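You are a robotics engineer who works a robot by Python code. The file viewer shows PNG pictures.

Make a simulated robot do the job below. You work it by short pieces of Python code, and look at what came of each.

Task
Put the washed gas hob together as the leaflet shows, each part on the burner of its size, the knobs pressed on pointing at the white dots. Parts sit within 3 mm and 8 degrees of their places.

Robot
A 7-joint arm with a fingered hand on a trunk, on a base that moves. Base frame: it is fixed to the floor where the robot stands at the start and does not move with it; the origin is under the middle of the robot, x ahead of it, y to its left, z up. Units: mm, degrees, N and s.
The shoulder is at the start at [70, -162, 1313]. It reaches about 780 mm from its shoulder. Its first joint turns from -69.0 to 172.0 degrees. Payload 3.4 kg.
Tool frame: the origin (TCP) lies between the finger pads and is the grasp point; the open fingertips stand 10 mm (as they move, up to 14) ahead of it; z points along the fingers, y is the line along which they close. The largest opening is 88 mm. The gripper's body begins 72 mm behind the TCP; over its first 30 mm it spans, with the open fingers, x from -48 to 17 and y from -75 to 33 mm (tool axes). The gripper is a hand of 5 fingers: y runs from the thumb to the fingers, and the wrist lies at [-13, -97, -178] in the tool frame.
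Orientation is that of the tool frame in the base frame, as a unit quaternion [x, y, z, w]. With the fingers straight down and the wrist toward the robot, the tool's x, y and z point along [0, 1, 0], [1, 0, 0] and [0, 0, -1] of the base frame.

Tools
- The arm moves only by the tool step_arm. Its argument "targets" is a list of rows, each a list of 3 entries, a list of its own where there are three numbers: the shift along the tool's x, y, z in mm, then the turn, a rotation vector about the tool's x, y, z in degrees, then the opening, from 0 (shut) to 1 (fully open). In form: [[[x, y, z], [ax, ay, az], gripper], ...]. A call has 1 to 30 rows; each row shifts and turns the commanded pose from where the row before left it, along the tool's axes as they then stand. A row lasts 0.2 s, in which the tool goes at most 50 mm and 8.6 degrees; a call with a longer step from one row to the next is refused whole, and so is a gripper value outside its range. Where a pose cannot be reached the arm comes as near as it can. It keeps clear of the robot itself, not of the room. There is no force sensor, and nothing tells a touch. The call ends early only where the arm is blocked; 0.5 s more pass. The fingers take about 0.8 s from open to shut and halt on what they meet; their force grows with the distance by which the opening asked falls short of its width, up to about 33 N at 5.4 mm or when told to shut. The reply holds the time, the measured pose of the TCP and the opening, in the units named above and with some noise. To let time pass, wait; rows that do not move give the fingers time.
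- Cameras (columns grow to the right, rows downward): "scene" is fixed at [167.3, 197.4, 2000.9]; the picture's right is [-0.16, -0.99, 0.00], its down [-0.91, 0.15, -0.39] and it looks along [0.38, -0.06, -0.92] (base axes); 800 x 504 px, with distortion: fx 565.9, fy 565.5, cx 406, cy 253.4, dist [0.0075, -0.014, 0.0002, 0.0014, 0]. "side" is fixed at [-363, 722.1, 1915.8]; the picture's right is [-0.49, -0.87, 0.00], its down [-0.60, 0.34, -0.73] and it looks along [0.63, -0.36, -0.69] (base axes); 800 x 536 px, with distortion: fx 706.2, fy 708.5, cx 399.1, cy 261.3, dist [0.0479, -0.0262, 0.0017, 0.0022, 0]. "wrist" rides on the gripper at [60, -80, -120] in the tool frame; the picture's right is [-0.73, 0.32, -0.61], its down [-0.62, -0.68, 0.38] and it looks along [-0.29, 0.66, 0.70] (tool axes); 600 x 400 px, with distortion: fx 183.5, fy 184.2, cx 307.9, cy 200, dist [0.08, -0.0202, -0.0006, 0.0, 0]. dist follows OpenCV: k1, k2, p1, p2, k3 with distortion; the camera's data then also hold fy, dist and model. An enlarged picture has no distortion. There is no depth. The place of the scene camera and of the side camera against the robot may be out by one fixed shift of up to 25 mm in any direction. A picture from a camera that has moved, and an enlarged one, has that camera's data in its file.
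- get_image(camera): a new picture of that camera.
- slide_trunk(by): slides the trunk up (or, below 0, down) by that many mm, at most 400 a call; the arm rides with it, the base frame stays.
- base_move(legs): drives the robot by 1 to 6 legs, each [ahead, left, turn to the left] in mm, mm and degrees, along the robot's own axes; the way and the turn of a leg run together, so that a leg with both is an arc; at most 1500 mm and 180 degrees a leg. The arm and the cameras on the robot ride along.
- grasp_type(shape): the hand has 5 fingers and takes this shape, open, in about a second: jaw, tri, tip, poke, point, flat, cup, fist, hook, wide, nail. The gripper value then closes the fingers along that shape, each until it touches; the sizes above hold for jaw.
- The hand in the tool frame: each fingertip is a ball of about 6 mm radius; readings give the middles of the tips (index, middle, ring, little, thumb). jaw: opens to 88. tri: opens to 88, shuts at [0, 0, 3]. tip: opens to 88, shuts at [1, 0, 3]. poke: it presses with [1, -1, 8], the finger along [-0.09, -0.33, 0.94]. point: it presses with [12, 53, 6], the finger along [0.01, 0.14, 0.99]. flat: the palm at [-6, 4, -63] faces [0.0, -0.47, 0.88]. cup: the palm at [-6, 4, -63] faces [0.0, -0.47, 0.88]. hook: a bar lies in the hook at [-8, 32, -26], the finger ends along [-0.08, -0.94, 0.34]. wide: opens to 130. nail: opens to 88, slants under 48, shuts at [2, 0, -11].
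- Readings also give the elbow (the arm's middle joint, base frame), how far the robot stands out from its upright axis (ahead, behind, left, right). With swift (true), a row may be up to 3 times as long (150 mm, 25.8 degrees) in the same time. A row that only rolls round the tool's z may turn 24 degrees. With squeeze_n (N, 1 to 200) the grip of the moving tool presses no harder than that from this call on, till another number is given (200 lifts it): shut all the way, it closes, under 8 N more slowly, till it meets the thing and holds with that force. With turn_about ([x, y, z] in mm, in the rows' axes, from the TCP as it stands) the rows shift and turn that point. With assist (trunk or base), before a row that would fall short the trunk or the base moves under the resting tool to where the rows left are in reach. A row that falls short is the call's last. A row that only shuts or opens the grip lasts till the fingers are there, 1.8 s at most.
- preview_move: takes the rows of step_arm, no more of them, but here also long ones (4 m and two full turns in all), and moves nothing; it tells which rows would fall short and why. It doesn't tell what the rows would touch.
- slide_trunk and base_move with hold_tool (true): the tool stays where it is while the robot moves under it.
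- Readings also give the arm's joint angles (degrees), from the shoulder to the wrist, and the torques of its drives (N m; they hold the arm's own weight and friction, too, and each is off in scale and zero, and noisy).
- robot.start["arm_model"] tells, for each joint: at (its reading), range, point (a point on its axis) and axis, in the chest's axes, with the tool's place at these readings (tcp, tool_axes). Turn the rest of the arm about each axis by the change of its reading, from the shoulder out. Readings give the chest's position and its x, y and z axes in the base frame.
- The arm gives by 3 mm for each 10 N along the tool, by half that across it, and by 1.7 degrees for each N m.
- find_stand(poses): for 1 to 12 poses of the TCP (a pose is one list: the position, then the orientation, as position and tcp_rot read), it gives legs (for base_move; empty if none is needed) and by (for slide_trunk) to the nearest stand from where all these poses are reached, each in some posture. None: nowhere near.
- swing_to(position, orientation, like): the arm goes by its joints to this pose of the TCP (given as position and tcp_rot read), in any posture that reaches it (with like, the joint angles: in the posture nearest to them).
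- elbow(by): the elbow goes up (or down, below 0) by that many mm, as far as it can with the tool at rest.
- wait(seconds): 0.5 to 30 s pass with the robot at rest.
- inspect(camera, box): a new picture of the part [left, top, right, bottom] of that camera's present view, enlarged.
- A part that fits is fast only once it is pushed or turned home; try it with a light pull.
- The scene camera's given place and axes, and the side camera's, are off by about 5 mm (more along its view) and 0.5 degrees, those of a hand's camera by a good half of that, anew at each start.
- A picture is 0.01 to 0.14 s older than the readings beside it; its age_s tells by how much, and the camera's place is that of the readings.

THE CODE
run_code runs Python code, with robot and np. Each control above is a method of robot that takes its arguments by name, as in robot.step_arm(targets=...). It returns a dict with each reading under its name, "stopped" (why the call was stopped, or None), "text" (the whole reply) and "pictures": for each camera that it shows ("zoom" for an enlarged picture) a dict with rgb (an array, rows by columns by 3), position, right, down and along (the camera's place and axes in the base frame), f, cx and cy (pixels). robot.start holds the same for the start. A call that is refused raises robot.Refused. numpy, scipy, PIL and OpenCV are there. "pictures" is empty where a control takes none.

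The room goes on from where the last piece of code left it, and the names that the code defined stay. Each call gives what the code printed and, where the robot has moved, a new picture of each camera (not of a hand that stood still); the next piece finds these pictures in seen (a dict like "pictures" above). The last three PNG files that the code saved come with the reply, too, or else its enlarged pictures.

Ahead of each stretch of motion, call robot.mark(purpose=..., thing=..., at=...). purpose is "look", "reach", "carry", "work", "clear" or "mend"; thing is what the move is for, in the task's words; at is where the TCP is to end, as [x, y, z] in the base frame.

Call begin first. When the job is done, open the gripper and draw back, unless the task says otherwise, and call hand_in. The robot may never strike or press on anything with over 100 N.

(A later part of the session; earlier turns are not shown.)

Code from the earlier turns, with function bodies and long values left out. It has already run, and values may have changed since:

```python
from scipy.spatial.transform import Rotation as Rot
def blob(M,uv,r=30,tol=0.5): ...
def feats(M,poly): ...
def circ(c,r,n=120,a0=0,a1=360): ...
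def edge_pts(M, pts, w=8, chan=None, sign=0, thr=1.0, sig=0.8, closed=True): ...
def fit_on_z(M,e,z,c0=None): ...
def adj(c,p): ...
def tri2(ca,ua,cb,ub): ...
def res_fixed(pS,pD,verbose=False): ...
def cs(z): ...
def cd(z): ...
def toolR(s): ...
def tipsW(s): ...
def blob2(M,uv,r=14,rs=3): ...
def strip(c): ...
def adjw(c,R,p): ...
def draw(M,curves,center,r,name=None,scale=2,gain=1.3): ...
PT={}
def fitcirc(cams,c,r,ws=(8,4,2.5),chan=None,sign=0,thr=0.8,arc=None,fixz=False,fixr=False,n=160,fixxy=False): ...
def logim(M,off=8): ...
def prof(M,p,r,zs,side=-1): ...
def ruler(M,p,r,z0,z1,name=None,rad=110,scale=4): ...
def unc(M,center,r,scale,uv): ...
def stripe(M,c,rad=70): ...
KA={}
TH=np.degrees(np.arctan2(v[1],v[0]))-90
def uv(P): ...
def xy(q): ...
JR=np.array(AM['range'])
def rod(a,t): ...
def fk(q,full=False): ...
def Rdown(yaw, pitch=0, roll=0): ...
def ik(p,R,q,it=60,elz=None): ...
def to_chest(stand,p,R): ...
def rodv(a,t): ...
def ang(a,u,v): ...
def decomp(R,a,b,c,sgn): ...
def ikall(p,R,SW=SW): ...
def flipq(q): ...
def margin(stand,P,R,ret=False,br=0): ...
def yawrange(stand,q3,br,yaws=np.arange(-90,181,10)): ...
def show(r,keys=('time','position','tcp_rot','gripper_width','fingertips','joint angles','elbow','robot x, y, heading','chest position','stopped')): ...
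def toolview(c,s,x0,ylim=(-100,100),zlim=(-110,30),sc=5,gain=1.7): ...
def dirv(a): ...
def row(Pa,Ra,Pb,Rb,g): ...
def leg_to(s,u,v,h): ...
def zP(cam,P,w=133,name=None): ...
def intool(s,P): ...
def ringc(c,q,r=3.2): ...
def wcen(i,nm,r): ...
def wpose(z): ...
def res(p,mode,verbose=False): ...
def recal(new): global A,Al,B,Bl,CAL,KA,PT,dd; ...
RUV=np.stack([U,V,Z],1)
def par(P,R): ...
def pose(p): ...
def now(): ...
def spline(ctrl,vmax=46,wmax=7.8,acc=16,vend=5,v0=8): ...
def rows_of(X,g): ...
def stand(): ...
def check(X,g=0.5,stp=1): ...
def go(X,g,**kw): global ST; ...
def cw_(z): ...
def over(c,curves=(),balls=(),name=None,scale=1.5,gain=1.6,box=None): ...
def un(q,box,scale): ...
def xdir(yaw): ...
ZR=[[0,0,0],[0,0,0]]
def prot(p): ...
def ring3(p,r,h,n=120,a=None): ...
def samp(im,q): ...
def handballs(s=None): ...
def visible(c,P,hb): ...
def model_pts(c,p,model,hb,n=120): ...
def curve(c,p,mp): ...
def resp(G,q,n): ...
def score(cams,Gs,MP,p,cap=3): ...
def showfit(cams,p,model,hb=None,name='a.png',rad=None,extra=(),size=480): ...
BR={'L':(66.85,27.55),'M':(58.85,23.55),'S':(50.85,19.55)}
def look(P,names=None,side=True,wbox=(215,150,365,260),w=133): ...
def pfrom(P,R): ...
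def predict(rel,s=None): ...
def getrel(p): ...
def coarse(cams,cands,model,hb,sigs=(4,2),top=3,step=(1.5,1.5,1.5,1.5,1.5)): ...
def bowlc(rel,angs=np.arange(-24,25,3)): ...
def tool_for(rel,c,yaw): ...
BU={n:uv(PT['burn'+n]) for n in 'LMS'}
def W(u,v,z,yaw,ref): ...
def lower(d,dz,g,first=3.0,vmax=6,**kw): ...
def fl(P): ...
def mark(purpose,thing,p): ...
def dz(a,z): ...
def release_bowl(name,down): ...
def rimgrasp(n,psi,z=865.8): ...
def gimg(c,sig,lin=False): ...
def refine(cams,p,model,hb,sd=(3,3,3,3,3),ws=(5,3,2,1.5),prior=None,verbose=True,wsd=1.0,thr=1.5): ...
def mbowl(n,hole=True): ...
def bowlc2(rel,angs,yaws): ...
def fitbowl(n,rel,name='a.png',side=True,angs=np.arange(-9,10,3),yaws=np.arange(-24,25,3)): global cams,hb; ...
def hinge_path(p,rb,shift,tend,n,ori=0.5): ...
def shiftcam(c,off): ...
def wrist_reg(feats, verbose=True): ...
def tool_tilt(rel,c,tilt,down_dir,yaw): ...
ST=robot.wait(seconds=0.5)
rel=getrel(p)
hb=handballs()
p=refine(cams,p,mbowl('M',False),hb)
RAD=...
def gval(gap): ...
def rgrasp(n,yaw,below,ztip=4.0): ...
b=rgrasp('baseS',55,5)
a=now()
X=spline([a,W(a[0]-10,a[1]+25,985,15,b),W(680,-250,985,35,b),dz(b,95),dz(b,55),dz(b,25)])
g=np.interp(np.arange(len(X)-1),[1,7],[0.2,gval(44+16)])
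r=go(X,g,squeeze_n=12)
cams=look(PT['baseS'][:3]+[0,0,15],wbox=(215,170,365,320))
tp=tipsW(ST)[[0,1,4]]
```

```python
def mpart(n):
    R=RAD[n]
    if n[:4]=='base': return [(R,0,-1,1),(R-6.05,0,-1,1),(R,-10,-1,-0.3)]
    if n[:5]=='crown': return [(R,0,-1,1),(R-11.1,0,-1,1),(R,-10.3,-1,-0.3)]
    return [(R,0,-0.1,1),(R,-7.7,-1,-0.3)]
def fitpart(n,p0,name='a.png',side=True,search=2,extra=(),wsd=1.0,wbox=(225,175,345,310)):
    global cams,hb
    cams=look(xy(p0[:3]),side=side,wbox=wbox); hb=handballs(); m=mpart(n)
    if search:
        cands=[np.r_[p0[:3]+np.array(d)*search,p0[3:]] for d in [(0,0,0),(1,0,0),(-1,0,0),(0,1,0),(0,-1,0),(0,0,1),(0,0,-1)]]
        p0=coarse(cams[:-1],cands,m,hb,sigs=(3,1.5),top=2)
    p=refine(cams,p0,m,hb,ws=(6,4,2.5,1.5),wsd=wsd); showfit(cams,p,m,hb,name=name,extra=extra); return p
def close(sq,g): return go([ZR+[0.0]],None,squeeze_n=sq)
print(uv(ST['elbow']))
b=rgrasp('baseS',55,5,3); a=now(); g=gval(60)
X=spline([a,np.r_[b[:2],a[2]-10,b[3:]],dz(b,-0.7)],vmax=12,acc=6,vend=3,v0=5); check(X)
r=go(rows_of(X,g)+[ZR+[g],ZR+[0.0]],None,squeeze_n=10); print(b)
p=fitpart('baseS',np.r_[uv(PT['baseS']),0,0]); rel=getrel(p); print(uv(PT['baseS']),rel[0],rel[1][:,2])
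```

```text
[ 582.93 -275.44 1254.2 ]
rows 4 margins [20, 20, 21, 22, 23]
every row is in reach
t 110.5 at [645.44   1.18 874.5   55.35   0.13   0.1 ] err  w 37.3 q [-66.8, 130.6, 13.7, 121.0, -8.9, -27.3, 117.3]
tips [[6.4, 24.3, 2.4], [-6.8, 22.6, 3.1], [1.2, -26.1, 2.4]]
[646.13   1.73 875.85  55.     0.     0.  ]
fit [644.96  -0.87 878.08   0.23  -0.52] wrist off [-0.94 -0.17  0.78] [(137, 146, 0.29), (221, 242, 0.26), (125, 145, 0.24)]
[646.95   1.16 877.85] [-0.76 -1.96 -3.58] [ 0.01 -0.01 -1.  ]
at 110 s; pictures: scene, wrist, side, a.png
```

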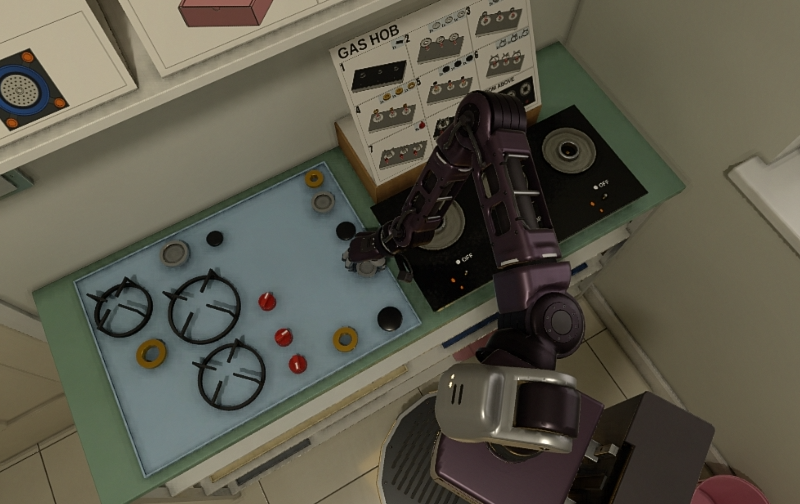

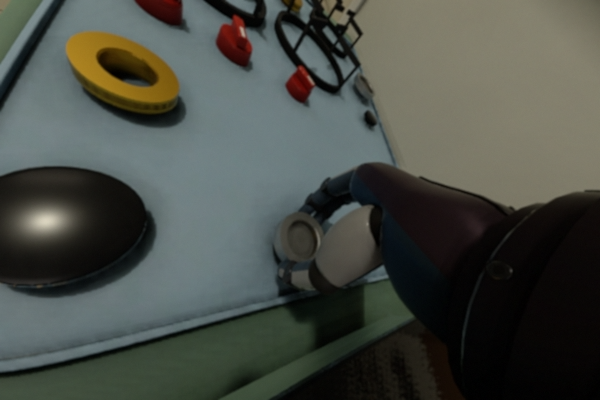

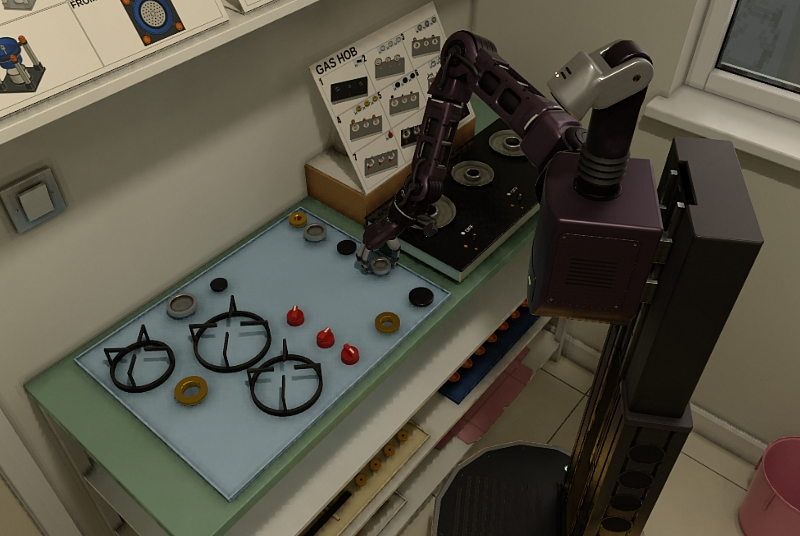

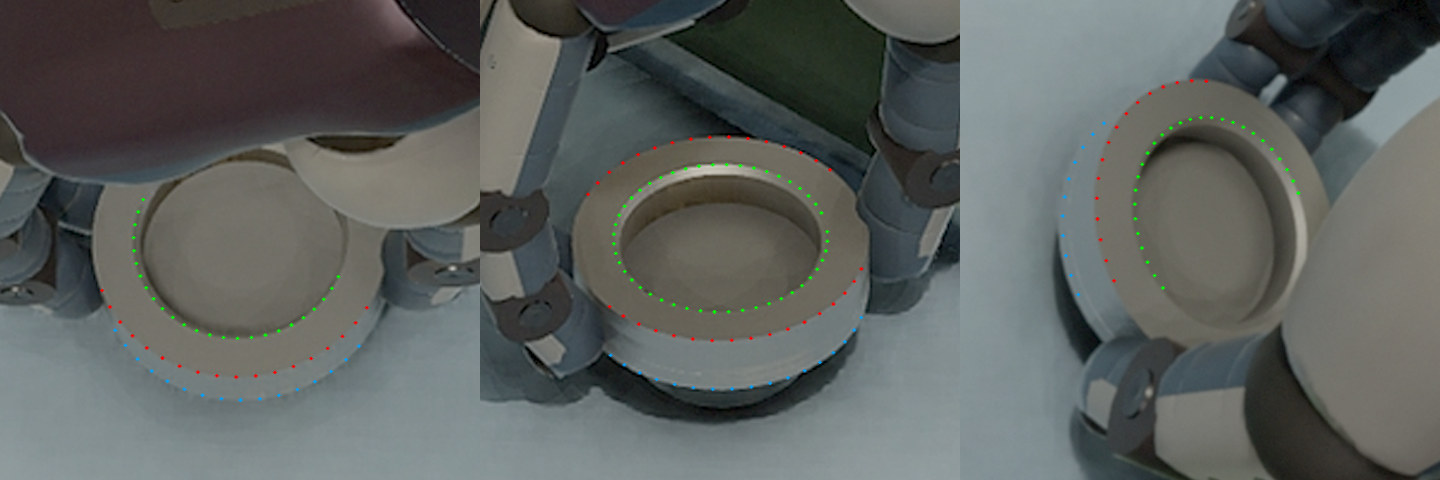

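```python
def carry_path(rel,target,yaw,zc=975,umid=None,vmax=46,extra=None):
    a=now(); b=tool_for(rel,target,yaw); um=umid if umid is not None else max((a[0]+b[0])/2,665)
    d=b[:2]-a[:2]; L=np.linalg.norm(d); e=d/L
    mid=[np.r_[um,(a[1]+b[1])/2,zc+8,(a[3:]+b[3:])/2]] if extra is None else extra
    C=[a,dz(a,40),np.r_[a[:2]+e*8,zc,a[3:]]]+mid+[np.r_[b[:2]-e*8,zc+4,b[3:]],b]
    return spline(C,vmax=vmax,acc=14,v0=6,vend=4),b
X,b=carry_path(rel,[*BU['S'][:2],949.5],20,zc=972); check(X,0); print(X[:,:4]); print(robot.preview_move(targets=rows_of(X,0))['text'])
```

```text
rows 13 margins [23, 22, 19, 15, 13, 13, 14, 17, 20, 24, 22, 20, 19, 19]
every row is in reach
[[ 645.44    1.18  874.5    55.35]
 [ 645.44    1.03  886.53   55.35]
 [ 645.59   -1.02  911.1    55.24]
 [ 646.93  -15.    945.19   54.08]
 [ 650.98  -52.11  966.65   50.39]
 [ 654.97  -94.94  974.15   45.89]
 [ 657.63 -138.5   976.87   41.25]
 [ 658.71 -182.2   977.65   36.58]
 [ 658.23 -225.92  977.42   31.9 ]
 [ 656.77 -268.42  975.36   27.4 ]
 [ 655.12 -302.84  970.7    23.83]
 [ 653.78 -327.55  963.09   21.39]
 [ 653.09 -341.25  953.17   20.2 ]
 [ 653.   -345.    945.91   20.  ]]
every row is in reach
fingertips at the last pose, as now bent (base frame): [[746.0, -73.0, 942.0], [754.0, -84.0, 942.0], [742.0, -114.0, 997.0], [747.0, -121.0, 1002.0], [712.0, -110.0, 944.0]]
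at 110 s; pictures: scene, wrist, side
```

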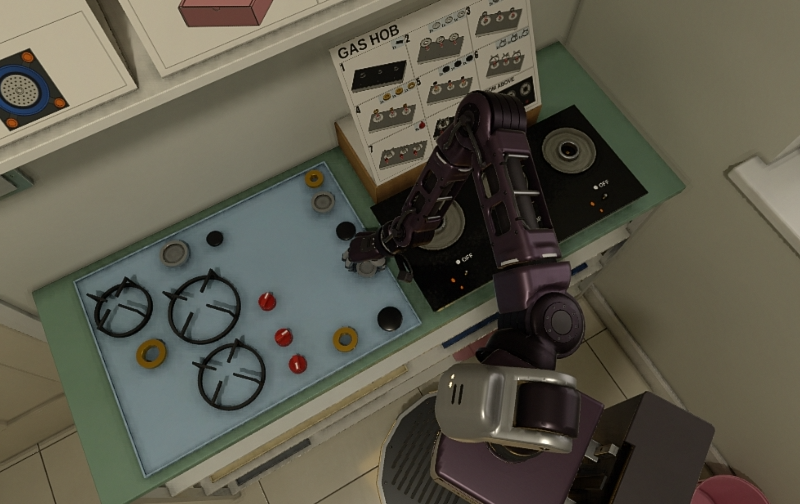

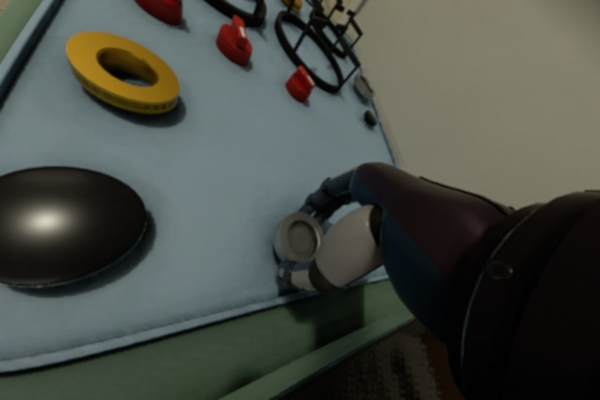

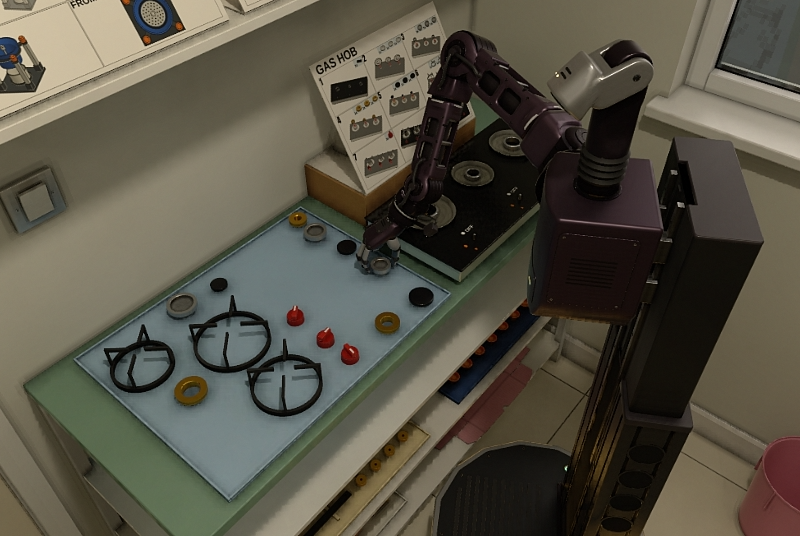

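```python
mark('carry','small burner base',dz(b,-17.5)); r=go(X,0,squeeze_n=10); print(uv(r['elbow']))
p=fitpart('baseS',predict(rel),extra=[circ(PT['burnS']+[0,0,13.5],19,30)]); print(predict(rel),BU['S']); rel=getrel(p); print(rel[0],rel[1][:,2])
```

```text
t 114.6 at [ 651.93 -345.03  947.3    19.82    0.71    0.18] err [-1.07 -0.03  1.39 -0.18  0.1  -0.22] w 34.7 q [33.0, 119.9, -86.4, 110.6, -8.3, 2.9, 108.9]
tips [[7.5, 22.7, 4.2], [-6.8, 22.6, 3.1], [-1.0, -26.7, 3.0]]
[ 401.29 -403.33 1327.5 ]
fit [ 650.18 -347.07  949.54    1.61    1.31] wrist off [-0.47 -0.81  1.62] [(164, 193, 0.28), (202, 240, 0.26), (113, 139, 0.31)]
[ 650.38 -346.4   950.9    -0.24    0.02] [ 651.46 -346.4   907.66]
[-1.32 -2.36 -2.22] [-0.03 -0.   -1.  ]
at 115 s; pictures: scene, wrist, side, a.png
```

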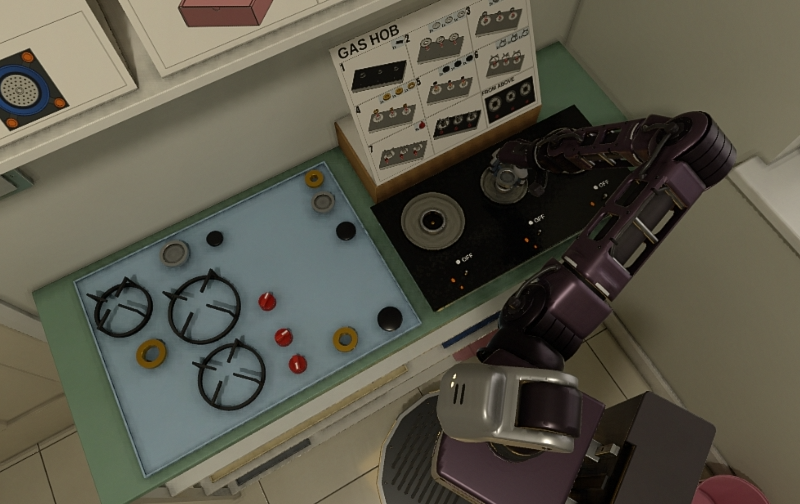

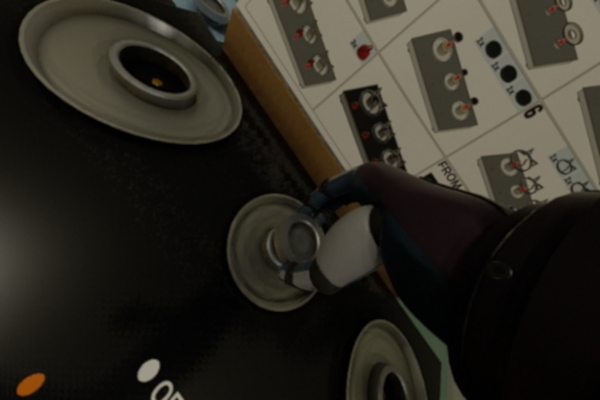

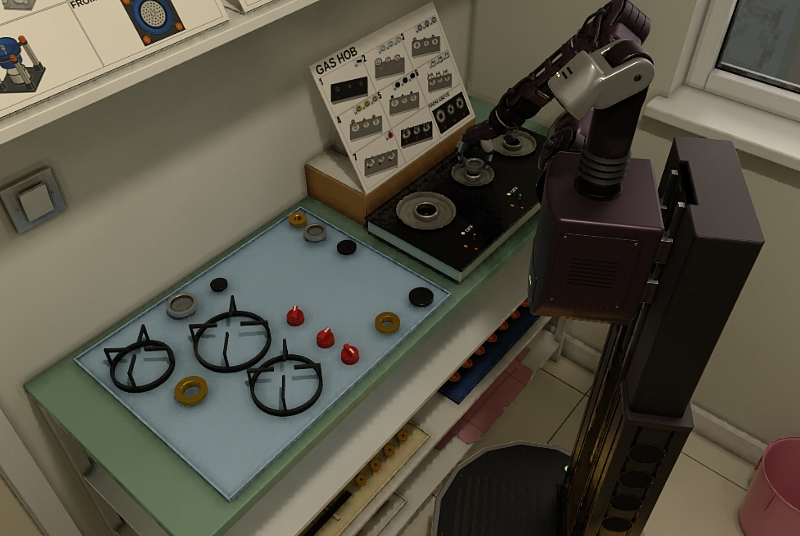

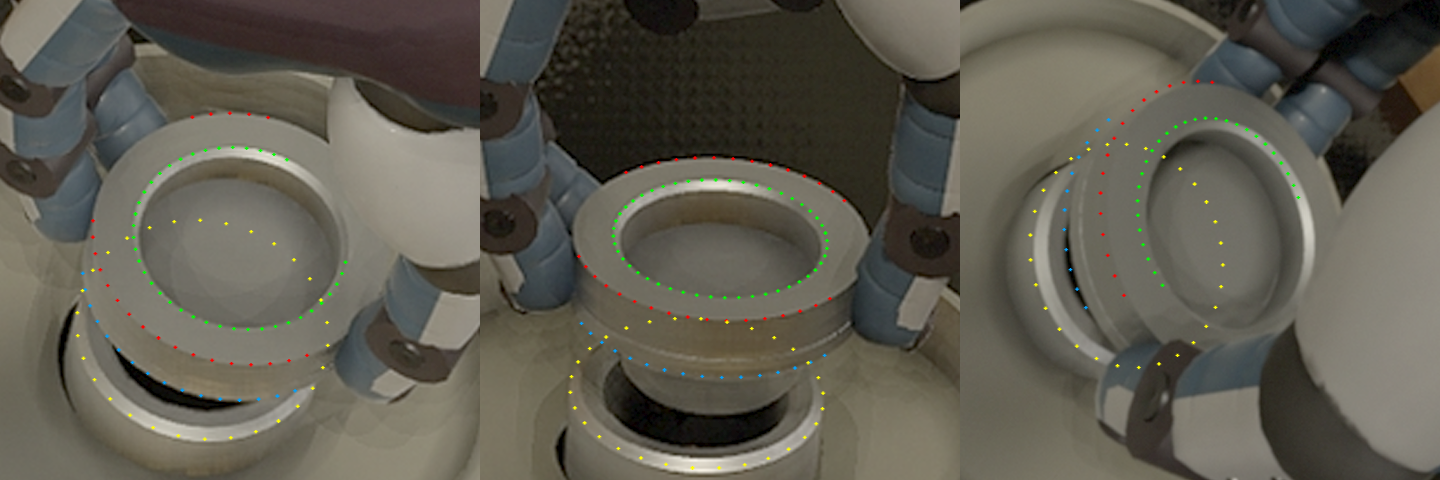

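```python
def seat(rel,p,c,zend,zmid,sq,over=1.0,vmax=5,gain=1.0):
    a=now(); m=tool_for(rel,[c[0],c[1],zmid],a[3]); m[:2]=a[:2]+(m[:2]-a[:2])*gain
    b=dz(m,zend-zmid-over); n=max(1,int(np.ceil((m[2]-b[2])/vmax)))
    m1=a+(m-a)*np.r_[0.85,0.85,0.45,1,0.85,0.85]
    X=np.array([a,m1,m]+[m+(b-m)*(i+1)/n for i in range(n)]); print('corr',m-a)
    r=go(X,0,squeeze_n=sq); print(r['joint torques']); return r
print(ST['joint torques'])
r=seat(rel,p,BU['S'],932,946.5,10,over=0.8)
p=fitpart('baseS',predict(rel)); print(predict(rel),BU['S'])
```

```text
[0.44, 10.67, 3.22, -1.64, 0.04, -0.14, 0.03]
corr [ 1.33  0.61 -3.06  0.   -0.69 -1.96]
t 116.3 at [ 653.26 -344.03  929.1    19.82   -0.22   -1.29] err [ 0.01  0.39  0.16  0.   -0.24  0.5 ] w 35.9 q [36.7, 117.2, -90.3, 110.1, -9.3, -0.7, 107.0]
tips [[7.1, 23.2, 3.6], [-6.8, 22.6, 3.1], [0.4, -26.9, 2.3]]
[-0.73, 9.38, 2.07, -0.7, -0.03, -0.2, 0.0]
fit [ 650.81 -347.11  933.03    0.51    3.42] wrist off [-0.04 -0.18 -1.05] [(127, 178, 0.35), (175, 234, 0.38), (93, 137, 0.4)]
[ 651.46 -346.04  931.34    0.55   -0.06] [ 651.46 -346.4   907.66]
at 116 s; pictures: scene, wrist, side, a.png
```

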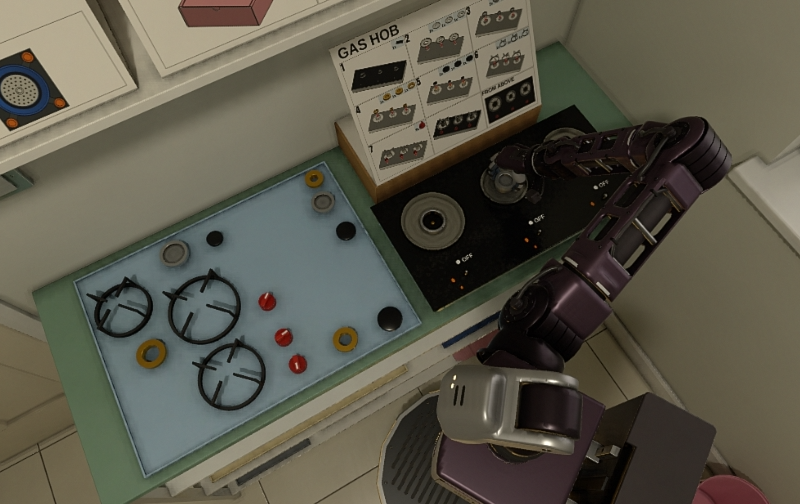

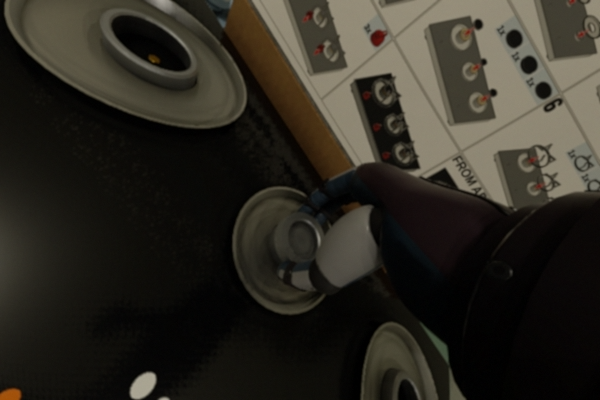

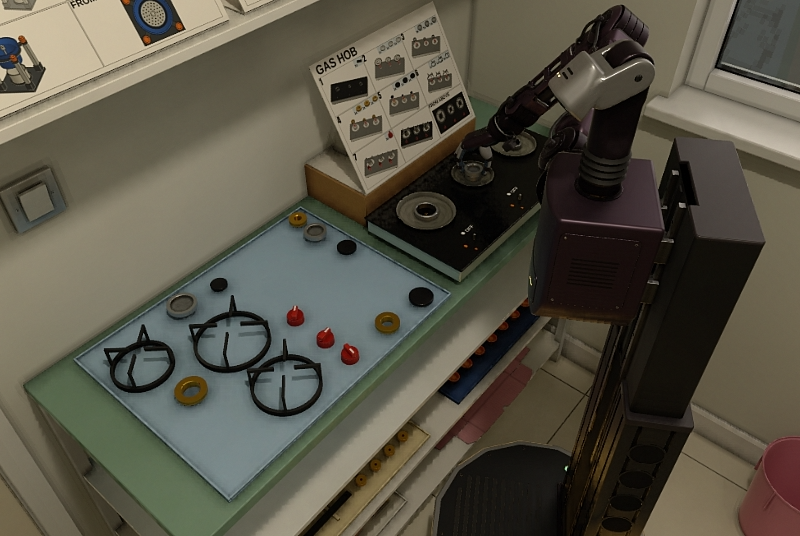

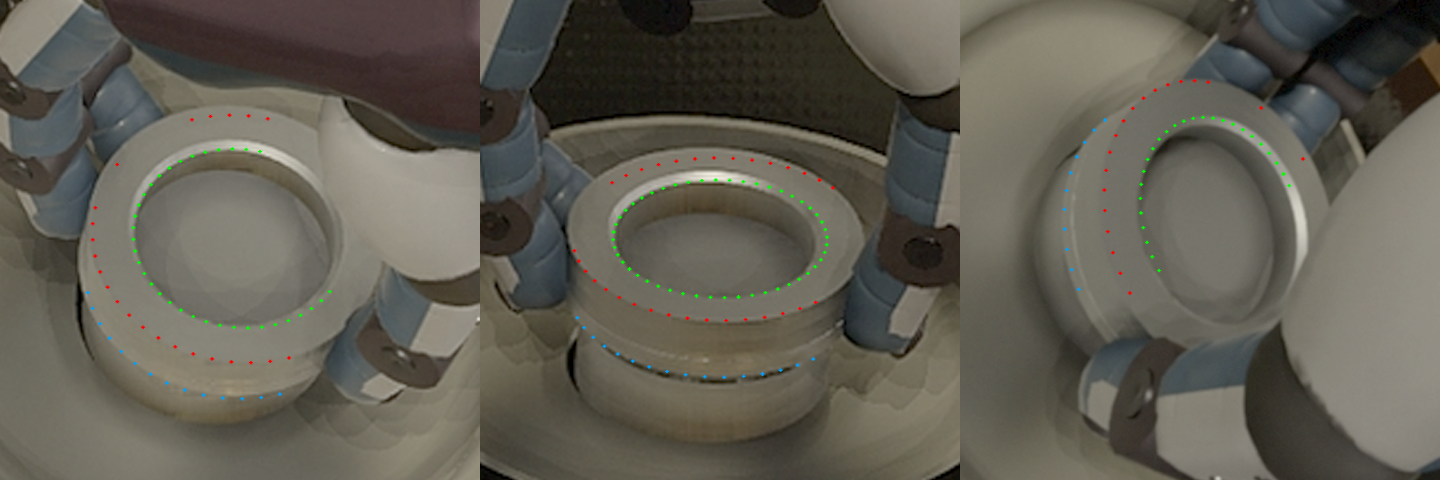

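```python
def release(name,gap,up=26,sq=10,**kw):
    a=now(); mark('clear',name,dz(a,up)); g=gval(gap)
    X=np.array([a,a,dz(a,1),dz(a,6),dz(a,up*0.62),dz(a,up)]); rw=rows_of(X,g); rw[0]=ZR+[g]
    return go(rw,None,squeeze_n=sq)
r=release('small burner base',60)
def gridfit(n,c,zs,name='a.png',side=True,model=None,tilts=((0,0),),wbox=(200,190,335,320)):
    global cams,hb
    cams=look(xy([c[0],c[1],np.mean(zs)]),side=side,wbox=wbox); hb=handballs(); m=model or mpart(n); cc=cams[:-1]
    cands=[np.r_[c[0]+du,c[1]+dv,z,t] for du in np.arange(-2,2.1,1) for dv in np.arange(-2,2.1,1) for z in zs for t in tilts]
    MP=[model_pts(k_,cands[len(cands)//2],m,hb,60) for k_ in cc]; Gs=[gimg(k_,1.3,True) for k_ in cc]
    sc=np.array([score(cc,Gs,MP,q,3.0) for q in cands]); p0=cands[sc.argmax()]
    p=refine(cams,p0,m,hb,ws=(2.5,2,1.5),thr=0.8); showfit(cams,p,m,hb,name=name); return p
p=gridfit('baseS',BU['S'],np.arange(931,938,0.7)); print(BU['S'])
```

```text
t 118.4 at [ 652.23 -344.5   954.     19.72   -0.07   -1.23] err  w 60.1 q [32.4, 121.0, -85.6, 112.1, -7.6, 1.1, 107.9]
tips [[7.7, 36.1, 3.4], [-7.3, 34.9, 2.9], [-0.2, -35.3, 3.1]]
fit [ 651.17 -346.76  933.72   -0.22   -0.03] wrist off [ 0.51 -0.32  0.16] [(248, 285, 0.27), (257, 288, 0.14), (75, 209, 0.42)]
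[ 651.46 -346.4   907.66]
at 118 s; pictures: scene, wrist, side, a.png
```

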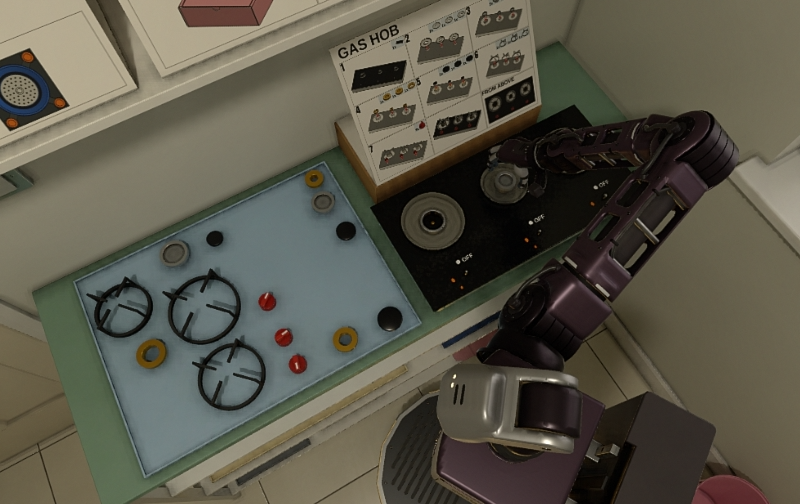

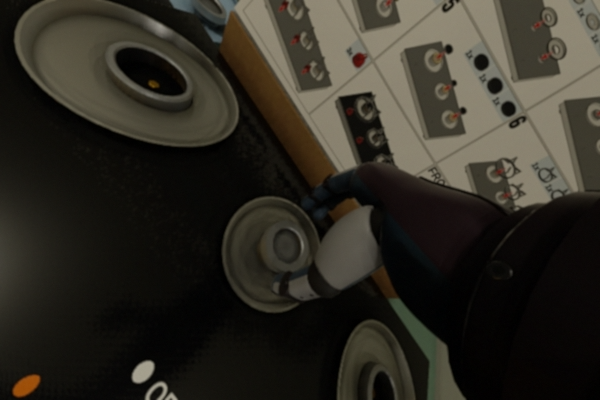

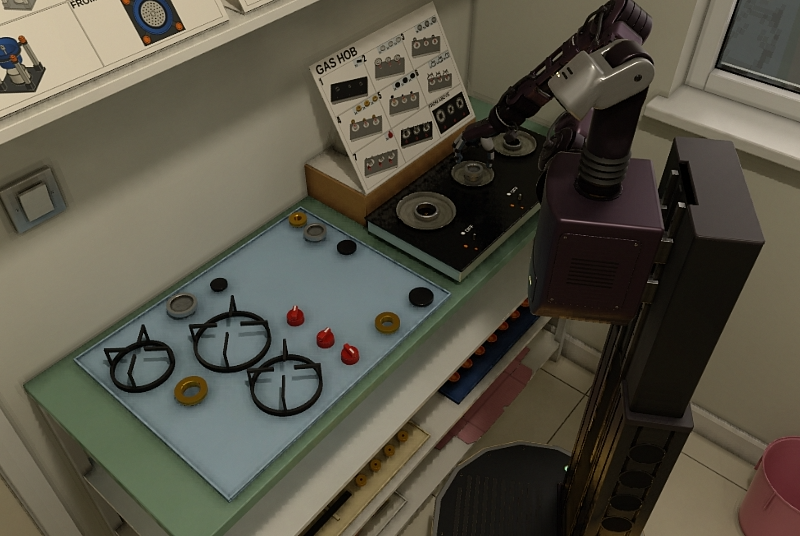

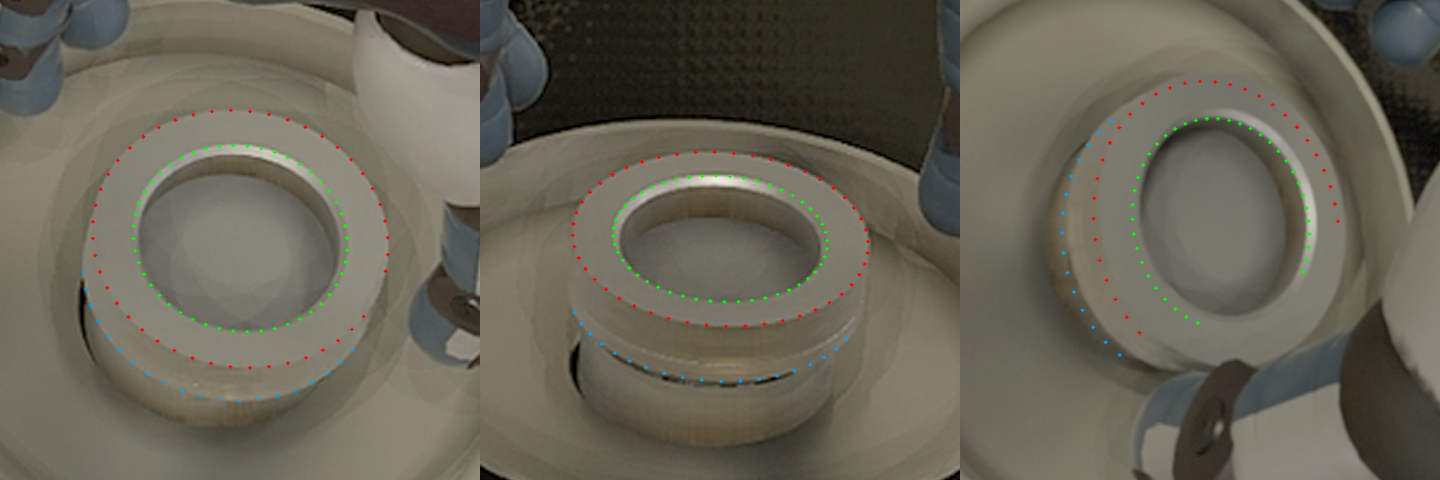

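```python
ON={n:True for n in ('baseL','baseM','crownL','crownM','crownS','capL','capM','capS','supL','supM','supS','k1','k2','k3')}
STACK={'L':923.7,'M':923.7,'S':933.7}; SUPA={'L':-25.9+90,'M':65.9,'S':63.2}; PLACED={}
def sd_box(P,lo,hi):
    q=np.maximum(np.array(lo)-P,P-np.array(hi)); return np.linalg.norm(np.maximum(q,0),axis=1)+np.minimum(q.max(1),0)
def sd_cyl(P,c,r,zt):
    q=np.c_[np.linalg.norm(P[:,:2]-c[:2],axis=1)-r,P[:,2]-zt]; return np.linalg.norm(np.maximum(q,0),axis=1)+np.minimum(q.max(1),0)
def sd_seg(P,a,b,r):
    d=b-a; t=np.clip((P-a)@d/(d@d),0,1); return np.linalg.norm(P-a-t[:,None]*d,axis=1)-r
def sd_sup(P,c,R,a0,z0):
    q=np.c_[np.abs(np.linalg.norm(P[:,:2]-c[:2],axis=1)-(R-3))-3,P[:,2]-z0-12]; d=np.linalg.norm(np.maximum(q,0),axis=1)+np.minimum(q.max(1),0)
    for i in range(4):
        e=dirv(a0+90*i); o=np.r_[c[:2],z0]
        d=np.minimum(d,np.minimum(sd_seg(P,o+e*(R-50)+[0,0,54],o+e*(R-3)+[0,0,54],4),sd_seg(P,o+e*(R-3),o+e*(R-3)+[0,0,54],3.5)))
    return d
SUPR={'L':74,'M':66,'S':58}
def obstacles(P,skip=()):
    o={'wall':961-P[:,0],'hob':sd_box(P,[484,-608,800],[751,-69,907.7]),'box':sd_box(P,[769,-530,800],[970,-94,942])}
    e=np.array([146,0,260.6]); L=np.linalg.norm(e); e=e/L; n=np.array([-e[2],0,e[0]]); Q=P-[771,0,942]
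    o['leaflet']=sd_box(np.c_[Q@e,Q[:,1],Q@n],[0,-520,-20],[L,-99,0])
    for k_ in 'LMS':
        o['stack'+k_]=np.minimum(sd_cyl(P,BU[k_],RAD['base'+k_],STACK[k_]),sd_cyl(P,BU[k_],BR[k_][0],919))
        if 'sup'+k_ in PLACED: o['psup'+k_]=sd_sup(P,BU[k_],SUPR[k_],45,907.7)
        o['spin'+k_]=sd_cyl(P,uv(PT['spin'+k_]),18 if 'knob'+k_ in PLACED else 3,936 if 'knob'+k_ in PLACED else 922)
    for k_ in ON:
        if not ON[k_]: continue
        c=uv(PT[k_])
        if k_[:3]=='sup': o[k_]=sd_sup(P,c,SUPR[k_[3]],SUPA[k_[3]]-TH,855)
        elif k_[0]=='k': o[k_]=sd_cyl(P,uv(KA[k_][0]),18,882)
        else: o[k_]=sd_cyl(P,c,RAD[k_],c[2])
    return {k_:v for k_,v in o.items() if k_ not in skip}
def clearance(X,g,skip=(),held=None):
    g=np.r_[np.broadcast_to(g,(len(X)-1,))[0],np.broadcast_to(g,(len(X)-1,))]; best={}
    for i in range(2*len(X)-1):
        x=(X[i//2]+X[(i+1)//2])/2; w=g[i//2]*45+6; P,R=pose(x)
        s={'fingertips':[[7,w,3],[-7,w,3],0,0,[0,-w,3]],'position':P,'tcp_rot':Rot.from_matrix(R).as_quat()}; s['fingertips'][2]=s['fingertips'][3]=[0,0,0]
        C,r_=handballs(s)
        if held is not None: C=np.vstack([C,P+held[:,:3]@R.T]); r_=np.r_[r_,held[:,3]]
        for k_,d in obstacles(C@RUV,skip).items():
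            m=(d-r_).min()
            if m<best.get(k_,(99,))[0]: best[k_]=(round(float(m)),i/2)
    print('clear',sorted([(v,k_) for k_,v in best.items() if v[0]<30]))
def reach_path(b,stop=22,zc=985,mids=None,lift=True):
    a=now(); d=b[:2]-a[:2]; e=d/np.linalg.norm(d)
    mid=mids if mids is not None else [np.r_[(a[:2]+b[:2])/2,zc,(a[3:]+b[3:])/2]]
    return spline([a,np.r_[a[:2]+e*15,max(zc-8,a[2]+10),a[3:]]]+mid+[np.r_[b[:2]-e*6,max(b[2]+stop+55,zc-35),b[3:]],dz(b,stop+18),dz(b,stop)],vend=4)
b=rgrasp('baseM',30,5,3); X=reach_path(b,mids=[np.r_[690,-60,990,32,0,0]]); g=np.interp(np.arange(len(X)-1),[1,7],[gval(60),gval(65)]); check(X,g); clearance(X,g); clearance(np.array([dz(b,22),b]),gval(65),skip=['baseM'])
```

```text
rows 13 margins [18, 19, 22, 22, 19, 18, 19, 22, 24, 26, 29, 32, 34, 35]
would fall short: row 12, 13 (row 12: joint 1, 2 at its end (1 is at the shoulder); short by 11.0 mm and 0.0 degrees; another posture of the arm reaches the last pose; with assist the robot looks for a place from which the rows are in reach)
clear [((12, 0.0), 'stackS'), ((12, 13.0), 'baseM'), ((20, 13.0), 'crownS'), ((28, 7.0), 'leaflet')]
clear [((8, 1.0), 'crownS'), ((20, 1.0), 'capM'), ((28, 1.0), 'leaflet')]
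at 118 s; pictures: scene, wrist, side
```

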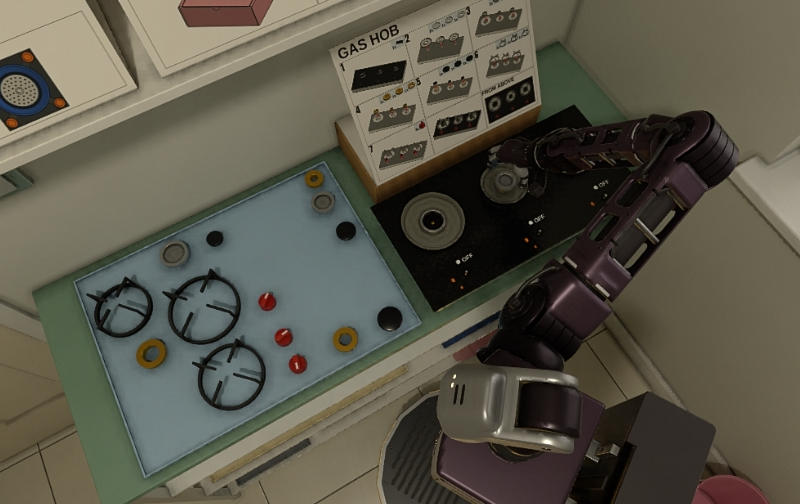

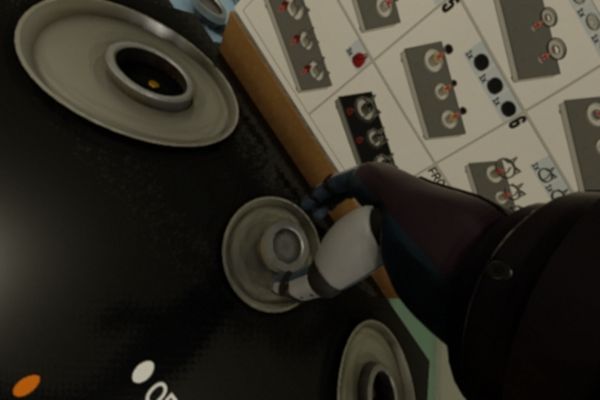

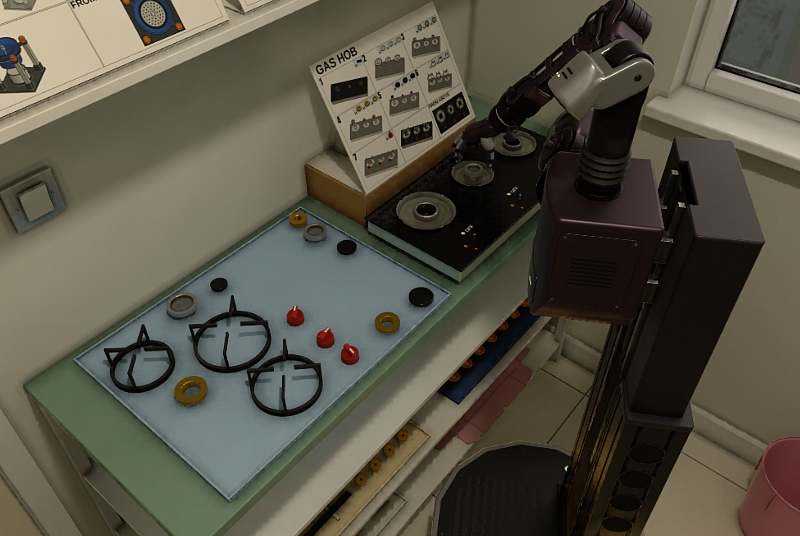

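```python
def chestT():
    return np.array(ST['chest position']),np.array(ST['chest axes']).T
def like_for(x,sw):
    c,Rc_=chestT(); P,R=pose(x); q,el,w=ikall(Rc_.T@(P-c),Rc_.T@R,np.radians([sw])); return flipq(q)[0]
def jpath(qa,qb,n=16):
    c,Rc_=chestT(); X=[];E=[]
    for s in np.linspace(0,1,n+1):
        P,R,ps,ax=fk(qa+(qb-qa)*s,True); X.append(par(c+Rc_@P,Rc_@R)); E.append(uv(c+Rc_@ps[3]))
    return np.array(X),np.array(E)
qa=np.array(ST['joint angles'])
for tgt in (dz(b,90),np.r_[760,-10,985,32,0,0]):
  for sw in (60,80):
    qb=like_for(tgt,sw); Xj,E=jpath(qa,qb); print(tgt,sw,qb); clearance(Xj,gval(60))
    if sw==80: print(np.c_[Xj,E][::2])
```

```text
[831.14  10.58 965.67  30.     0.     0.  ] 60 [ 45.98  49.99 -35.76  87.52  48.23 -70.16  22.07]
clear [((-29, 11.0), 'leaflet'), ((-7, 5.5), 'box'), ((2, 1.5), 'stackS'), ((25, 3.0), 'hob')]
[831.14  10.58 965.67  30.     0.     0.  ] 80 [ 62.67  58.19 -64.82  87.52  57.35 -58.33  32.  ]
clear [((-30, 12.0), 'leaflet'), ((-27, 8.0), 'box'), ((-2, 1.5), 'stackS'), ((10, 5.5), 'hob')]
[[ 650.82 -341.75  954.3    19.67   -0.06   -1.4   396.76 -401.08 1335.31]
 [ 705.11 -313.96  945.69   19.58   -6.98   -3.26  419.27 -405.99 1299.47]
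 [ 752.2  -283.16  940.65   18.68  -11.83   -4.78  443.62 -403.4  1265.16]
 [ 790.94 -248.4   937.76   17.43  -14.42   -5.67  469.21 -393.45 1233.58]
 [ 820.43 -208.41  936.42   16.48  -14.73   -5.86  495.33 -376.52 1205.77]
 [ 839.89 -162.16  937.04   16.59  -12.94   -5.4   521.13 -353.15 1182.62]
 [ 848.59 -109.39  940.92   18.49   -9.44   -4.32  545.72 -324.04 1164.79]
 [ 845.84  -51.05  949.84   22.82   -4.86   -2.56  568.18 -290.05 1152.71]
 [ 831.21   10.57  965.49   29.99    0.     -0.01  587.57 -252.13 1146.58]]
[760 -10 985  32   0   0] 60 [ 32.25  55.93 -23.36 109.3   48.39 -78.36  28.37]
clear [((-20, 6.0), 'leaflet'), ((2, 7.0), 'box'), ((4, 1.0), 'stackS'), ((28, 2.0), 'hob')]
[760 -10 985  32   0   0] 80 [ 52.25  67.78 -54.39 109.3   54.65 -64.69  39.75]
clear [((-20, 8.5), 'leaflet'), ((1, 10.0), 'box'), ((2, 1.5), 'stackS'), ((23, 4.0), 'hob')]
[[ 650.82 -341.75  954.3    19.67   -0.06   -1.4   396.76 -401.08 1335.31]
 [ 698.14 -304.    950.72   20.1    -6.81   -2.72  417.14 -404.82 1306.14]
 [ 736.45 -265.96  950.61   19.64  -11.51   -3.73  438.16 -403.6  1277.61]
 [ 765.2  -227.25  952.21   18.79  -14.     -4.24  459.52 -397.49 1250.31]
 [ 784.09 -187.11  954.63   18.23  -14.28   -4.23  480.89 -386.67 1224.78]
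 [ 792.93 -144.88  957.98   18.67  -12.54   -3.81  501.91 -371.37 1201.53]
 [ 791.69 -100.51  963.2    20.79   -9.18   -3.01  522.17 -351.91 1180.95]
 [ 780.55  -54.91  971.71   25.1    -4.77   -1.78  541.3  -328.68 1163.38]
 [ 760.09  -10.    984.82   31.99   -0.     -0.01  558.88 -302.1  1149.08]]
at 118 s; pictures: none, as the robot has not moved
```

```python
def minclear(X,g,skip=()):
    best=(99,'')
    for x in X:
        w=g*45+6; P,R=pose(x); s={'fingertips':[[7,w,3],[-7,w,3],[0,0,0],[0,0,0],[0,-w,3]],'position':P,'tcp_rot':Rot.from_matrix(R).as_quat()}
        C,r_=handballs(s)
        for k_,d in obstacles(C@RUV,skip).items(): best=min(best,(round(float((d-r_).min())),k_))
    return best
out=[]
for u in (620,660,700):
  for v in (-120,-40,20):
    for z in (1000,1040):
      for sw in (55,75):
        for pit in (0,-15):
          tgt=np.r_[u,v,z,35,pit,0]; qb=like_for(tgt,sw)
          if np.min(np.minimum(qb-JR[:,0],JR[:,1]-qb))<4: continue
          Xj,E=jpath(qa,qb,12); out.append((minclear(Xj[2:],gval(60),skip=['stackS']),minclear(Xj[1:3],gval(60))[0],tuple(tgt),sw,Xj[:,0].max().round(),Xj[:,2].min().round(),qb.round()))
for o in sorted(out,key=lambda o:-o[0][0])[:14]: print(o[0],o[1],np.array(o[2]),*o[3:])
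```

```text
Traceback (most recent call last):
  File "code83", line 15, in <module>
    tgt=np.r_[u,v,z,35,pit,0]; qb=like_for(tgt,sw)
                                  ~~~~~~~~^^^^^^^^
  File "code82", line 5, in like_for
    c,Rc_=chestT(); P,R=pose(x); q,el,w=ikall(Rc_.T@(P-c),Rc_.T@R,np.radians([sw])); return flipq(q)[0]
                                 ^^^^^^
TypeError: cannot unpack non-iterable NoneType object
at 118 s; pictures: none, as the robot has not moved
```

```python
out=[]
for u in (620,660,700):
  for v in (-120,-40,20):
    for z in (1000,1040):
      for sw in (55,75):
        for pit in (0,-15):
          tgt=np.r_[u,v,z,35,pit,0]
          try: qb=like_for(tgt,sw)
          except TypeError: continue
          if np.min(np.minimum(qb-JR[:,0],JR[:,1]-qb))<4: continue
          Xj,E=jpath(qa,qb,12); out.append((minclear(Xj[2:],gval(60),skip=['stackS']),minclear(Xj[1:3],gval(60))[0],tuple(tgt),sw,Xj[:,0].max().round(),Xj[:,2].min().round(),qb.round()))
for o in sorted(out,key=lambda o:-o[0][0])[:24]: print(o[0],o[1],np.array(o[2]),*o[3:])
```

```text
(19, 'stackL') 22 [ 660 -120 1040   35  -15    0] 75 717.0 954.0 [-50.  63.  54. 139.  58. -56.  27.]
(12, 'leaflet') 19 [ 660 -120 1040   35  -15    0] 55 736.0 954.0 [-25.  52.  43. 139.  59. -72.  16.]
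(11, 'box') 14 [ 660 -120 1000   35  -15    0] 55 727.0 950.0 [-27.  46.  38. 137.  54. -68.  11.]
(10, 'leaflet') 12 [ 700  -40 1040   35  -15    0] 75 745.0 954.0 [ -1.  74.   3. 134.  46. -62.  42.]
(9, 'leaflet') 18 [ 700 -120 1040   35  -15    0] 75 739.0 954.0 [-42.  68.  47. 131.  60. -54.  24.]
(8, 'leaflet') 15 [ 700 -120 1000   35  -15    0] 75 731.0 954.0 [-38.  64.  37. 129.  54. -50.  22.]
(7, 'stackL') 6 [ 660   20 1000   35  -15    0] 75 718.0 945.0 [ 22.  67. -31. 139.  28. -70.  57.]
(7, 'leaflet') 9 [ 700  -40 1000   35  -15    0] 75 735.0 954.0 [ -5.  69.   1. 132.  39. -58.  42.]
(6, 'stackL') 16 [ 660 -120 1000   35  -15    0] 75 709.0 947.0 [-45.  59.  43. 137.  51. -52.  25.]
(6, 'leaflet') 19 [ 660 -120 1040   35    0    0] 75 748.0 954.0 [-38.  73.  46. 134.  69. -72.  28.]
(5, 'leaflet') 15 [ 660 -120 1000   35    0    0] 75 739.0 954.0 [-33.  69.  36. 133.  62. -69.  27.]
(4, 'leaflet') 9 [ 660  -40 1000   35    0    0] 75 739.0 954.0 [ 13.  72. -13. 134.  53. -75.  43.]
(2, 'leaflet') 7 [ 700   20 1040   35  -15    0] 75 749.0 953.0 [ 36.  70. -36. 132.  40. -68.  52.]
(1, 'leaflet') 16 [ 700  -40 1040   35  -15    0] 55 756.0 954.0 [  4.  57.  10. 134.  47. -76.  28.]
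(0, 'leaflet') 15 [ 700 -120 1040   35  -15    0] 55 759.0 954.0 [-18.  55.  37. 131.  60. -70.  13.]
(0, 'leaflet') 14 [ 700  -40 1000   35  -15    0] 55 746.0 951.0 [ -2.  53.   9. 132.  41. -71.  25.]
(0, 'leaflet') 4 [ 700   20 1000   35  -15    0] 75 740.0 948.0 [ 27.  67. -33. 131.  32. -65.  52.]
(-1, 'leaflet') 14 [ 700 -120 1000   35  -15    0] 55 751.0 954.0 [-20.  50.  33. 129.  55. -66.   9.]
(-7, 'leaflet') 9 [ 700   20 1000   35  -15    0] 55 749.0 946.0 [ 14.  51. -11. 131.  33. -75.  35.]
(-8, 'leaflet') 17 [ 700 -120 1040   35    0    0] 75 772.0 954.0 [-23.  76.  32. 124.  70. -70.  24.]
(-9, 'leaflet') 10 [ 700  -40 1040   35    0    0] 75 769.0 954.0 [ 34.  75. -26. 126.  62. -75.  39.]
(-11, 'leaflet') 13 [ 700 -120 1000   35    0    0] 75 764.0 954.0 [-21.  72.  25. 124.  64. -67.  23.]
(-13, 'leaflet') 7 [ 700  -40 1000   35    0    0] 75 762.0 954.0 [ 23.  72. -22. 125.  55. -72.  38.]
(-18, 'leaflet') 2 [ 700   20 1000   35    0    0] 75 763.0 950.0 [ 47.  65. -47. 123.  51. -75.  47.]
at 118 s; pictures: none, as the robot has not moved
```

```python
def q_on_limit(x):
    c,Rc_=chestT(); P,R=pose(x); sw=np.radians(np.arange(60,175,1.)); q,el,w=ikall(Rc_.T@(P-c),Rc_.T@R,sw); q=flipq(q)[len(sw):]
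    i=np.argmin(abs(q[:,0]+67)); return q[i],np.degrees(sw[i])
for mid in (np.r_[700,20,1000,35,0,0],np.r_[660,0,990,45,0,0],np.r_[740,20,990,30,0,0]):
    q1,s1=q_on_limit(mid); print(mid,q1,s1)
    for sw in (70,85):
        qb=like_for(dz(b,70),sw); Xj,E=jpath(q1,qb,12); print('   ',sw,qb.round(),minclear(Xj,gval(60)),Xj[:,:3].min(0),Xj[:,:3].max(0))
```

```text
[ 700   20 1000   35    0    0] [-67.11 113.54  52.65 122.7   53.24 -51.31  66.94] 107.0
    70 [ 50.  54. -48.  86.  51. -62.  27.] (-27, 'leaflet') [ 700.15 -194.66  926.95] [ 831.2    19.99 1027.41]
    85 [ 65.  58. -72.  86.  58. -53.  34.] (-29, 'leaflet') [ 700.15 -181.2   920.46] [ 831.2    19.99 1019.16]
[660   0 990  45   0   0] [-67.88 105.18  52.28 130.27  52.51 -48.49  55.88] 104.0
    70 [ 50.  54. -48.  86.  51. -62.  27.] (-28, 'leaflet') [ 660.13 -163.67  924.64] [ 831.2    10.59 1003.2 ]
    85 [ 65.  58. -72.  86.  58. -53.  34.] (-29, 'leaflet') [ 660.13 -145.58  917.37] [831.2   10.55 996.59]
[740  20 990  30   0   0] [-67.5  117.85  49.86 113.56  54.44 -47.54  68.97] 111.0
    70 [ 50.  54. -48.  86.  51. -62.  27.] (-28, 'leaflet') [ 740.15 -221.78  923.42] [ 831.2    19.98 1030.1 ]
    85 [ 65.  58. -72.  86.  58. -53.  34.] (-37, 'box') [ 740.15 -211.98  917.38] [ 831.2    19.98 1022.57]
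at 118 s; pictures: none, as the robot has not moved
```

```python
c,Rc_=chestT(); P,R=pose(now()); sw=np.radians(np.arange(50,121,10.)); q,el,w=ikall(Rc_.T@(P-c),Rc_.T@R,sw); print(np.c_[np.degrees(sw),flipq(q)[len(sw):],el[:len(sw)]])
mark('reach','medium burner base',b)
r=robot.elbow(by=-170); ST=r; print(r['stopped'],r['joint angles'],uv(r['elbow']),now())
X=reach_path(b,mids=[np.r_[690,-60,990,32,0,0]]); g=np.interp(np.arange(len(X)-1),[1,7],[gval(60),gval(65)]); check(X,g)
```

```text
[[  50.    144.38  140.77 -114.62  111.14   65.35  -80.05  -16.48  -50.31 -374.44 -187.13]
 [  60.    135.27  137.56 -115.16  111.14   69.26  -71.92  -12.99  -69.73 -386.4  -157.13]
 [  70.    125.69  134.33 -115.    111.14   72.84  -63.6    -9.9   -83.44 -397.84 -123.94]
 [  80.    115.5   131.17 -114.02  111.14   76.21  -55.12   -7.18  -91.01 -408.4   -88.57]
 [  90.    104.55  128.19 -112.08  111.14   79.45  -46.51   -4.79  -92.22 -417.77  -52.08]
 [ 100.     92.67  125.51 -109.07  111.14   82.69  -37.82   -2.75  -87.02 -425.66  -15.6 ]
 [ 110.     79.8   123.28 -104.94  111.14   86.15  -29.06   -1.21  -75.59 -431.84   19.77]
 [ 120.     65.95  121.65  -99.74  111.14   90.32  -20.27   -0.56  -58.26 -436.11   52.96]]
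None [34.6, 121.0, -86.4, 111.9, -49.4, 2.0, 149.0] [ 395.55 -403.83 1333.2 ] [ 652.33 -345.39  953.9    19.72   -0.11   -1.34]
rows 13 margins [18, 19, 22, 22, 19, 18, 18, 22, 24, 26, 29, 32, 34, 35]
would fall short: row 12, 13 (row 12: joint 1, 2 at its end (1 is at the shoulder); short by 10.0 mm and 0.0 degrees; another posture of the arm reaches the last pose; with assist the robot looks for a place from which the rows are in reach)
at 120 s; pictures: scene, wrist, side
```

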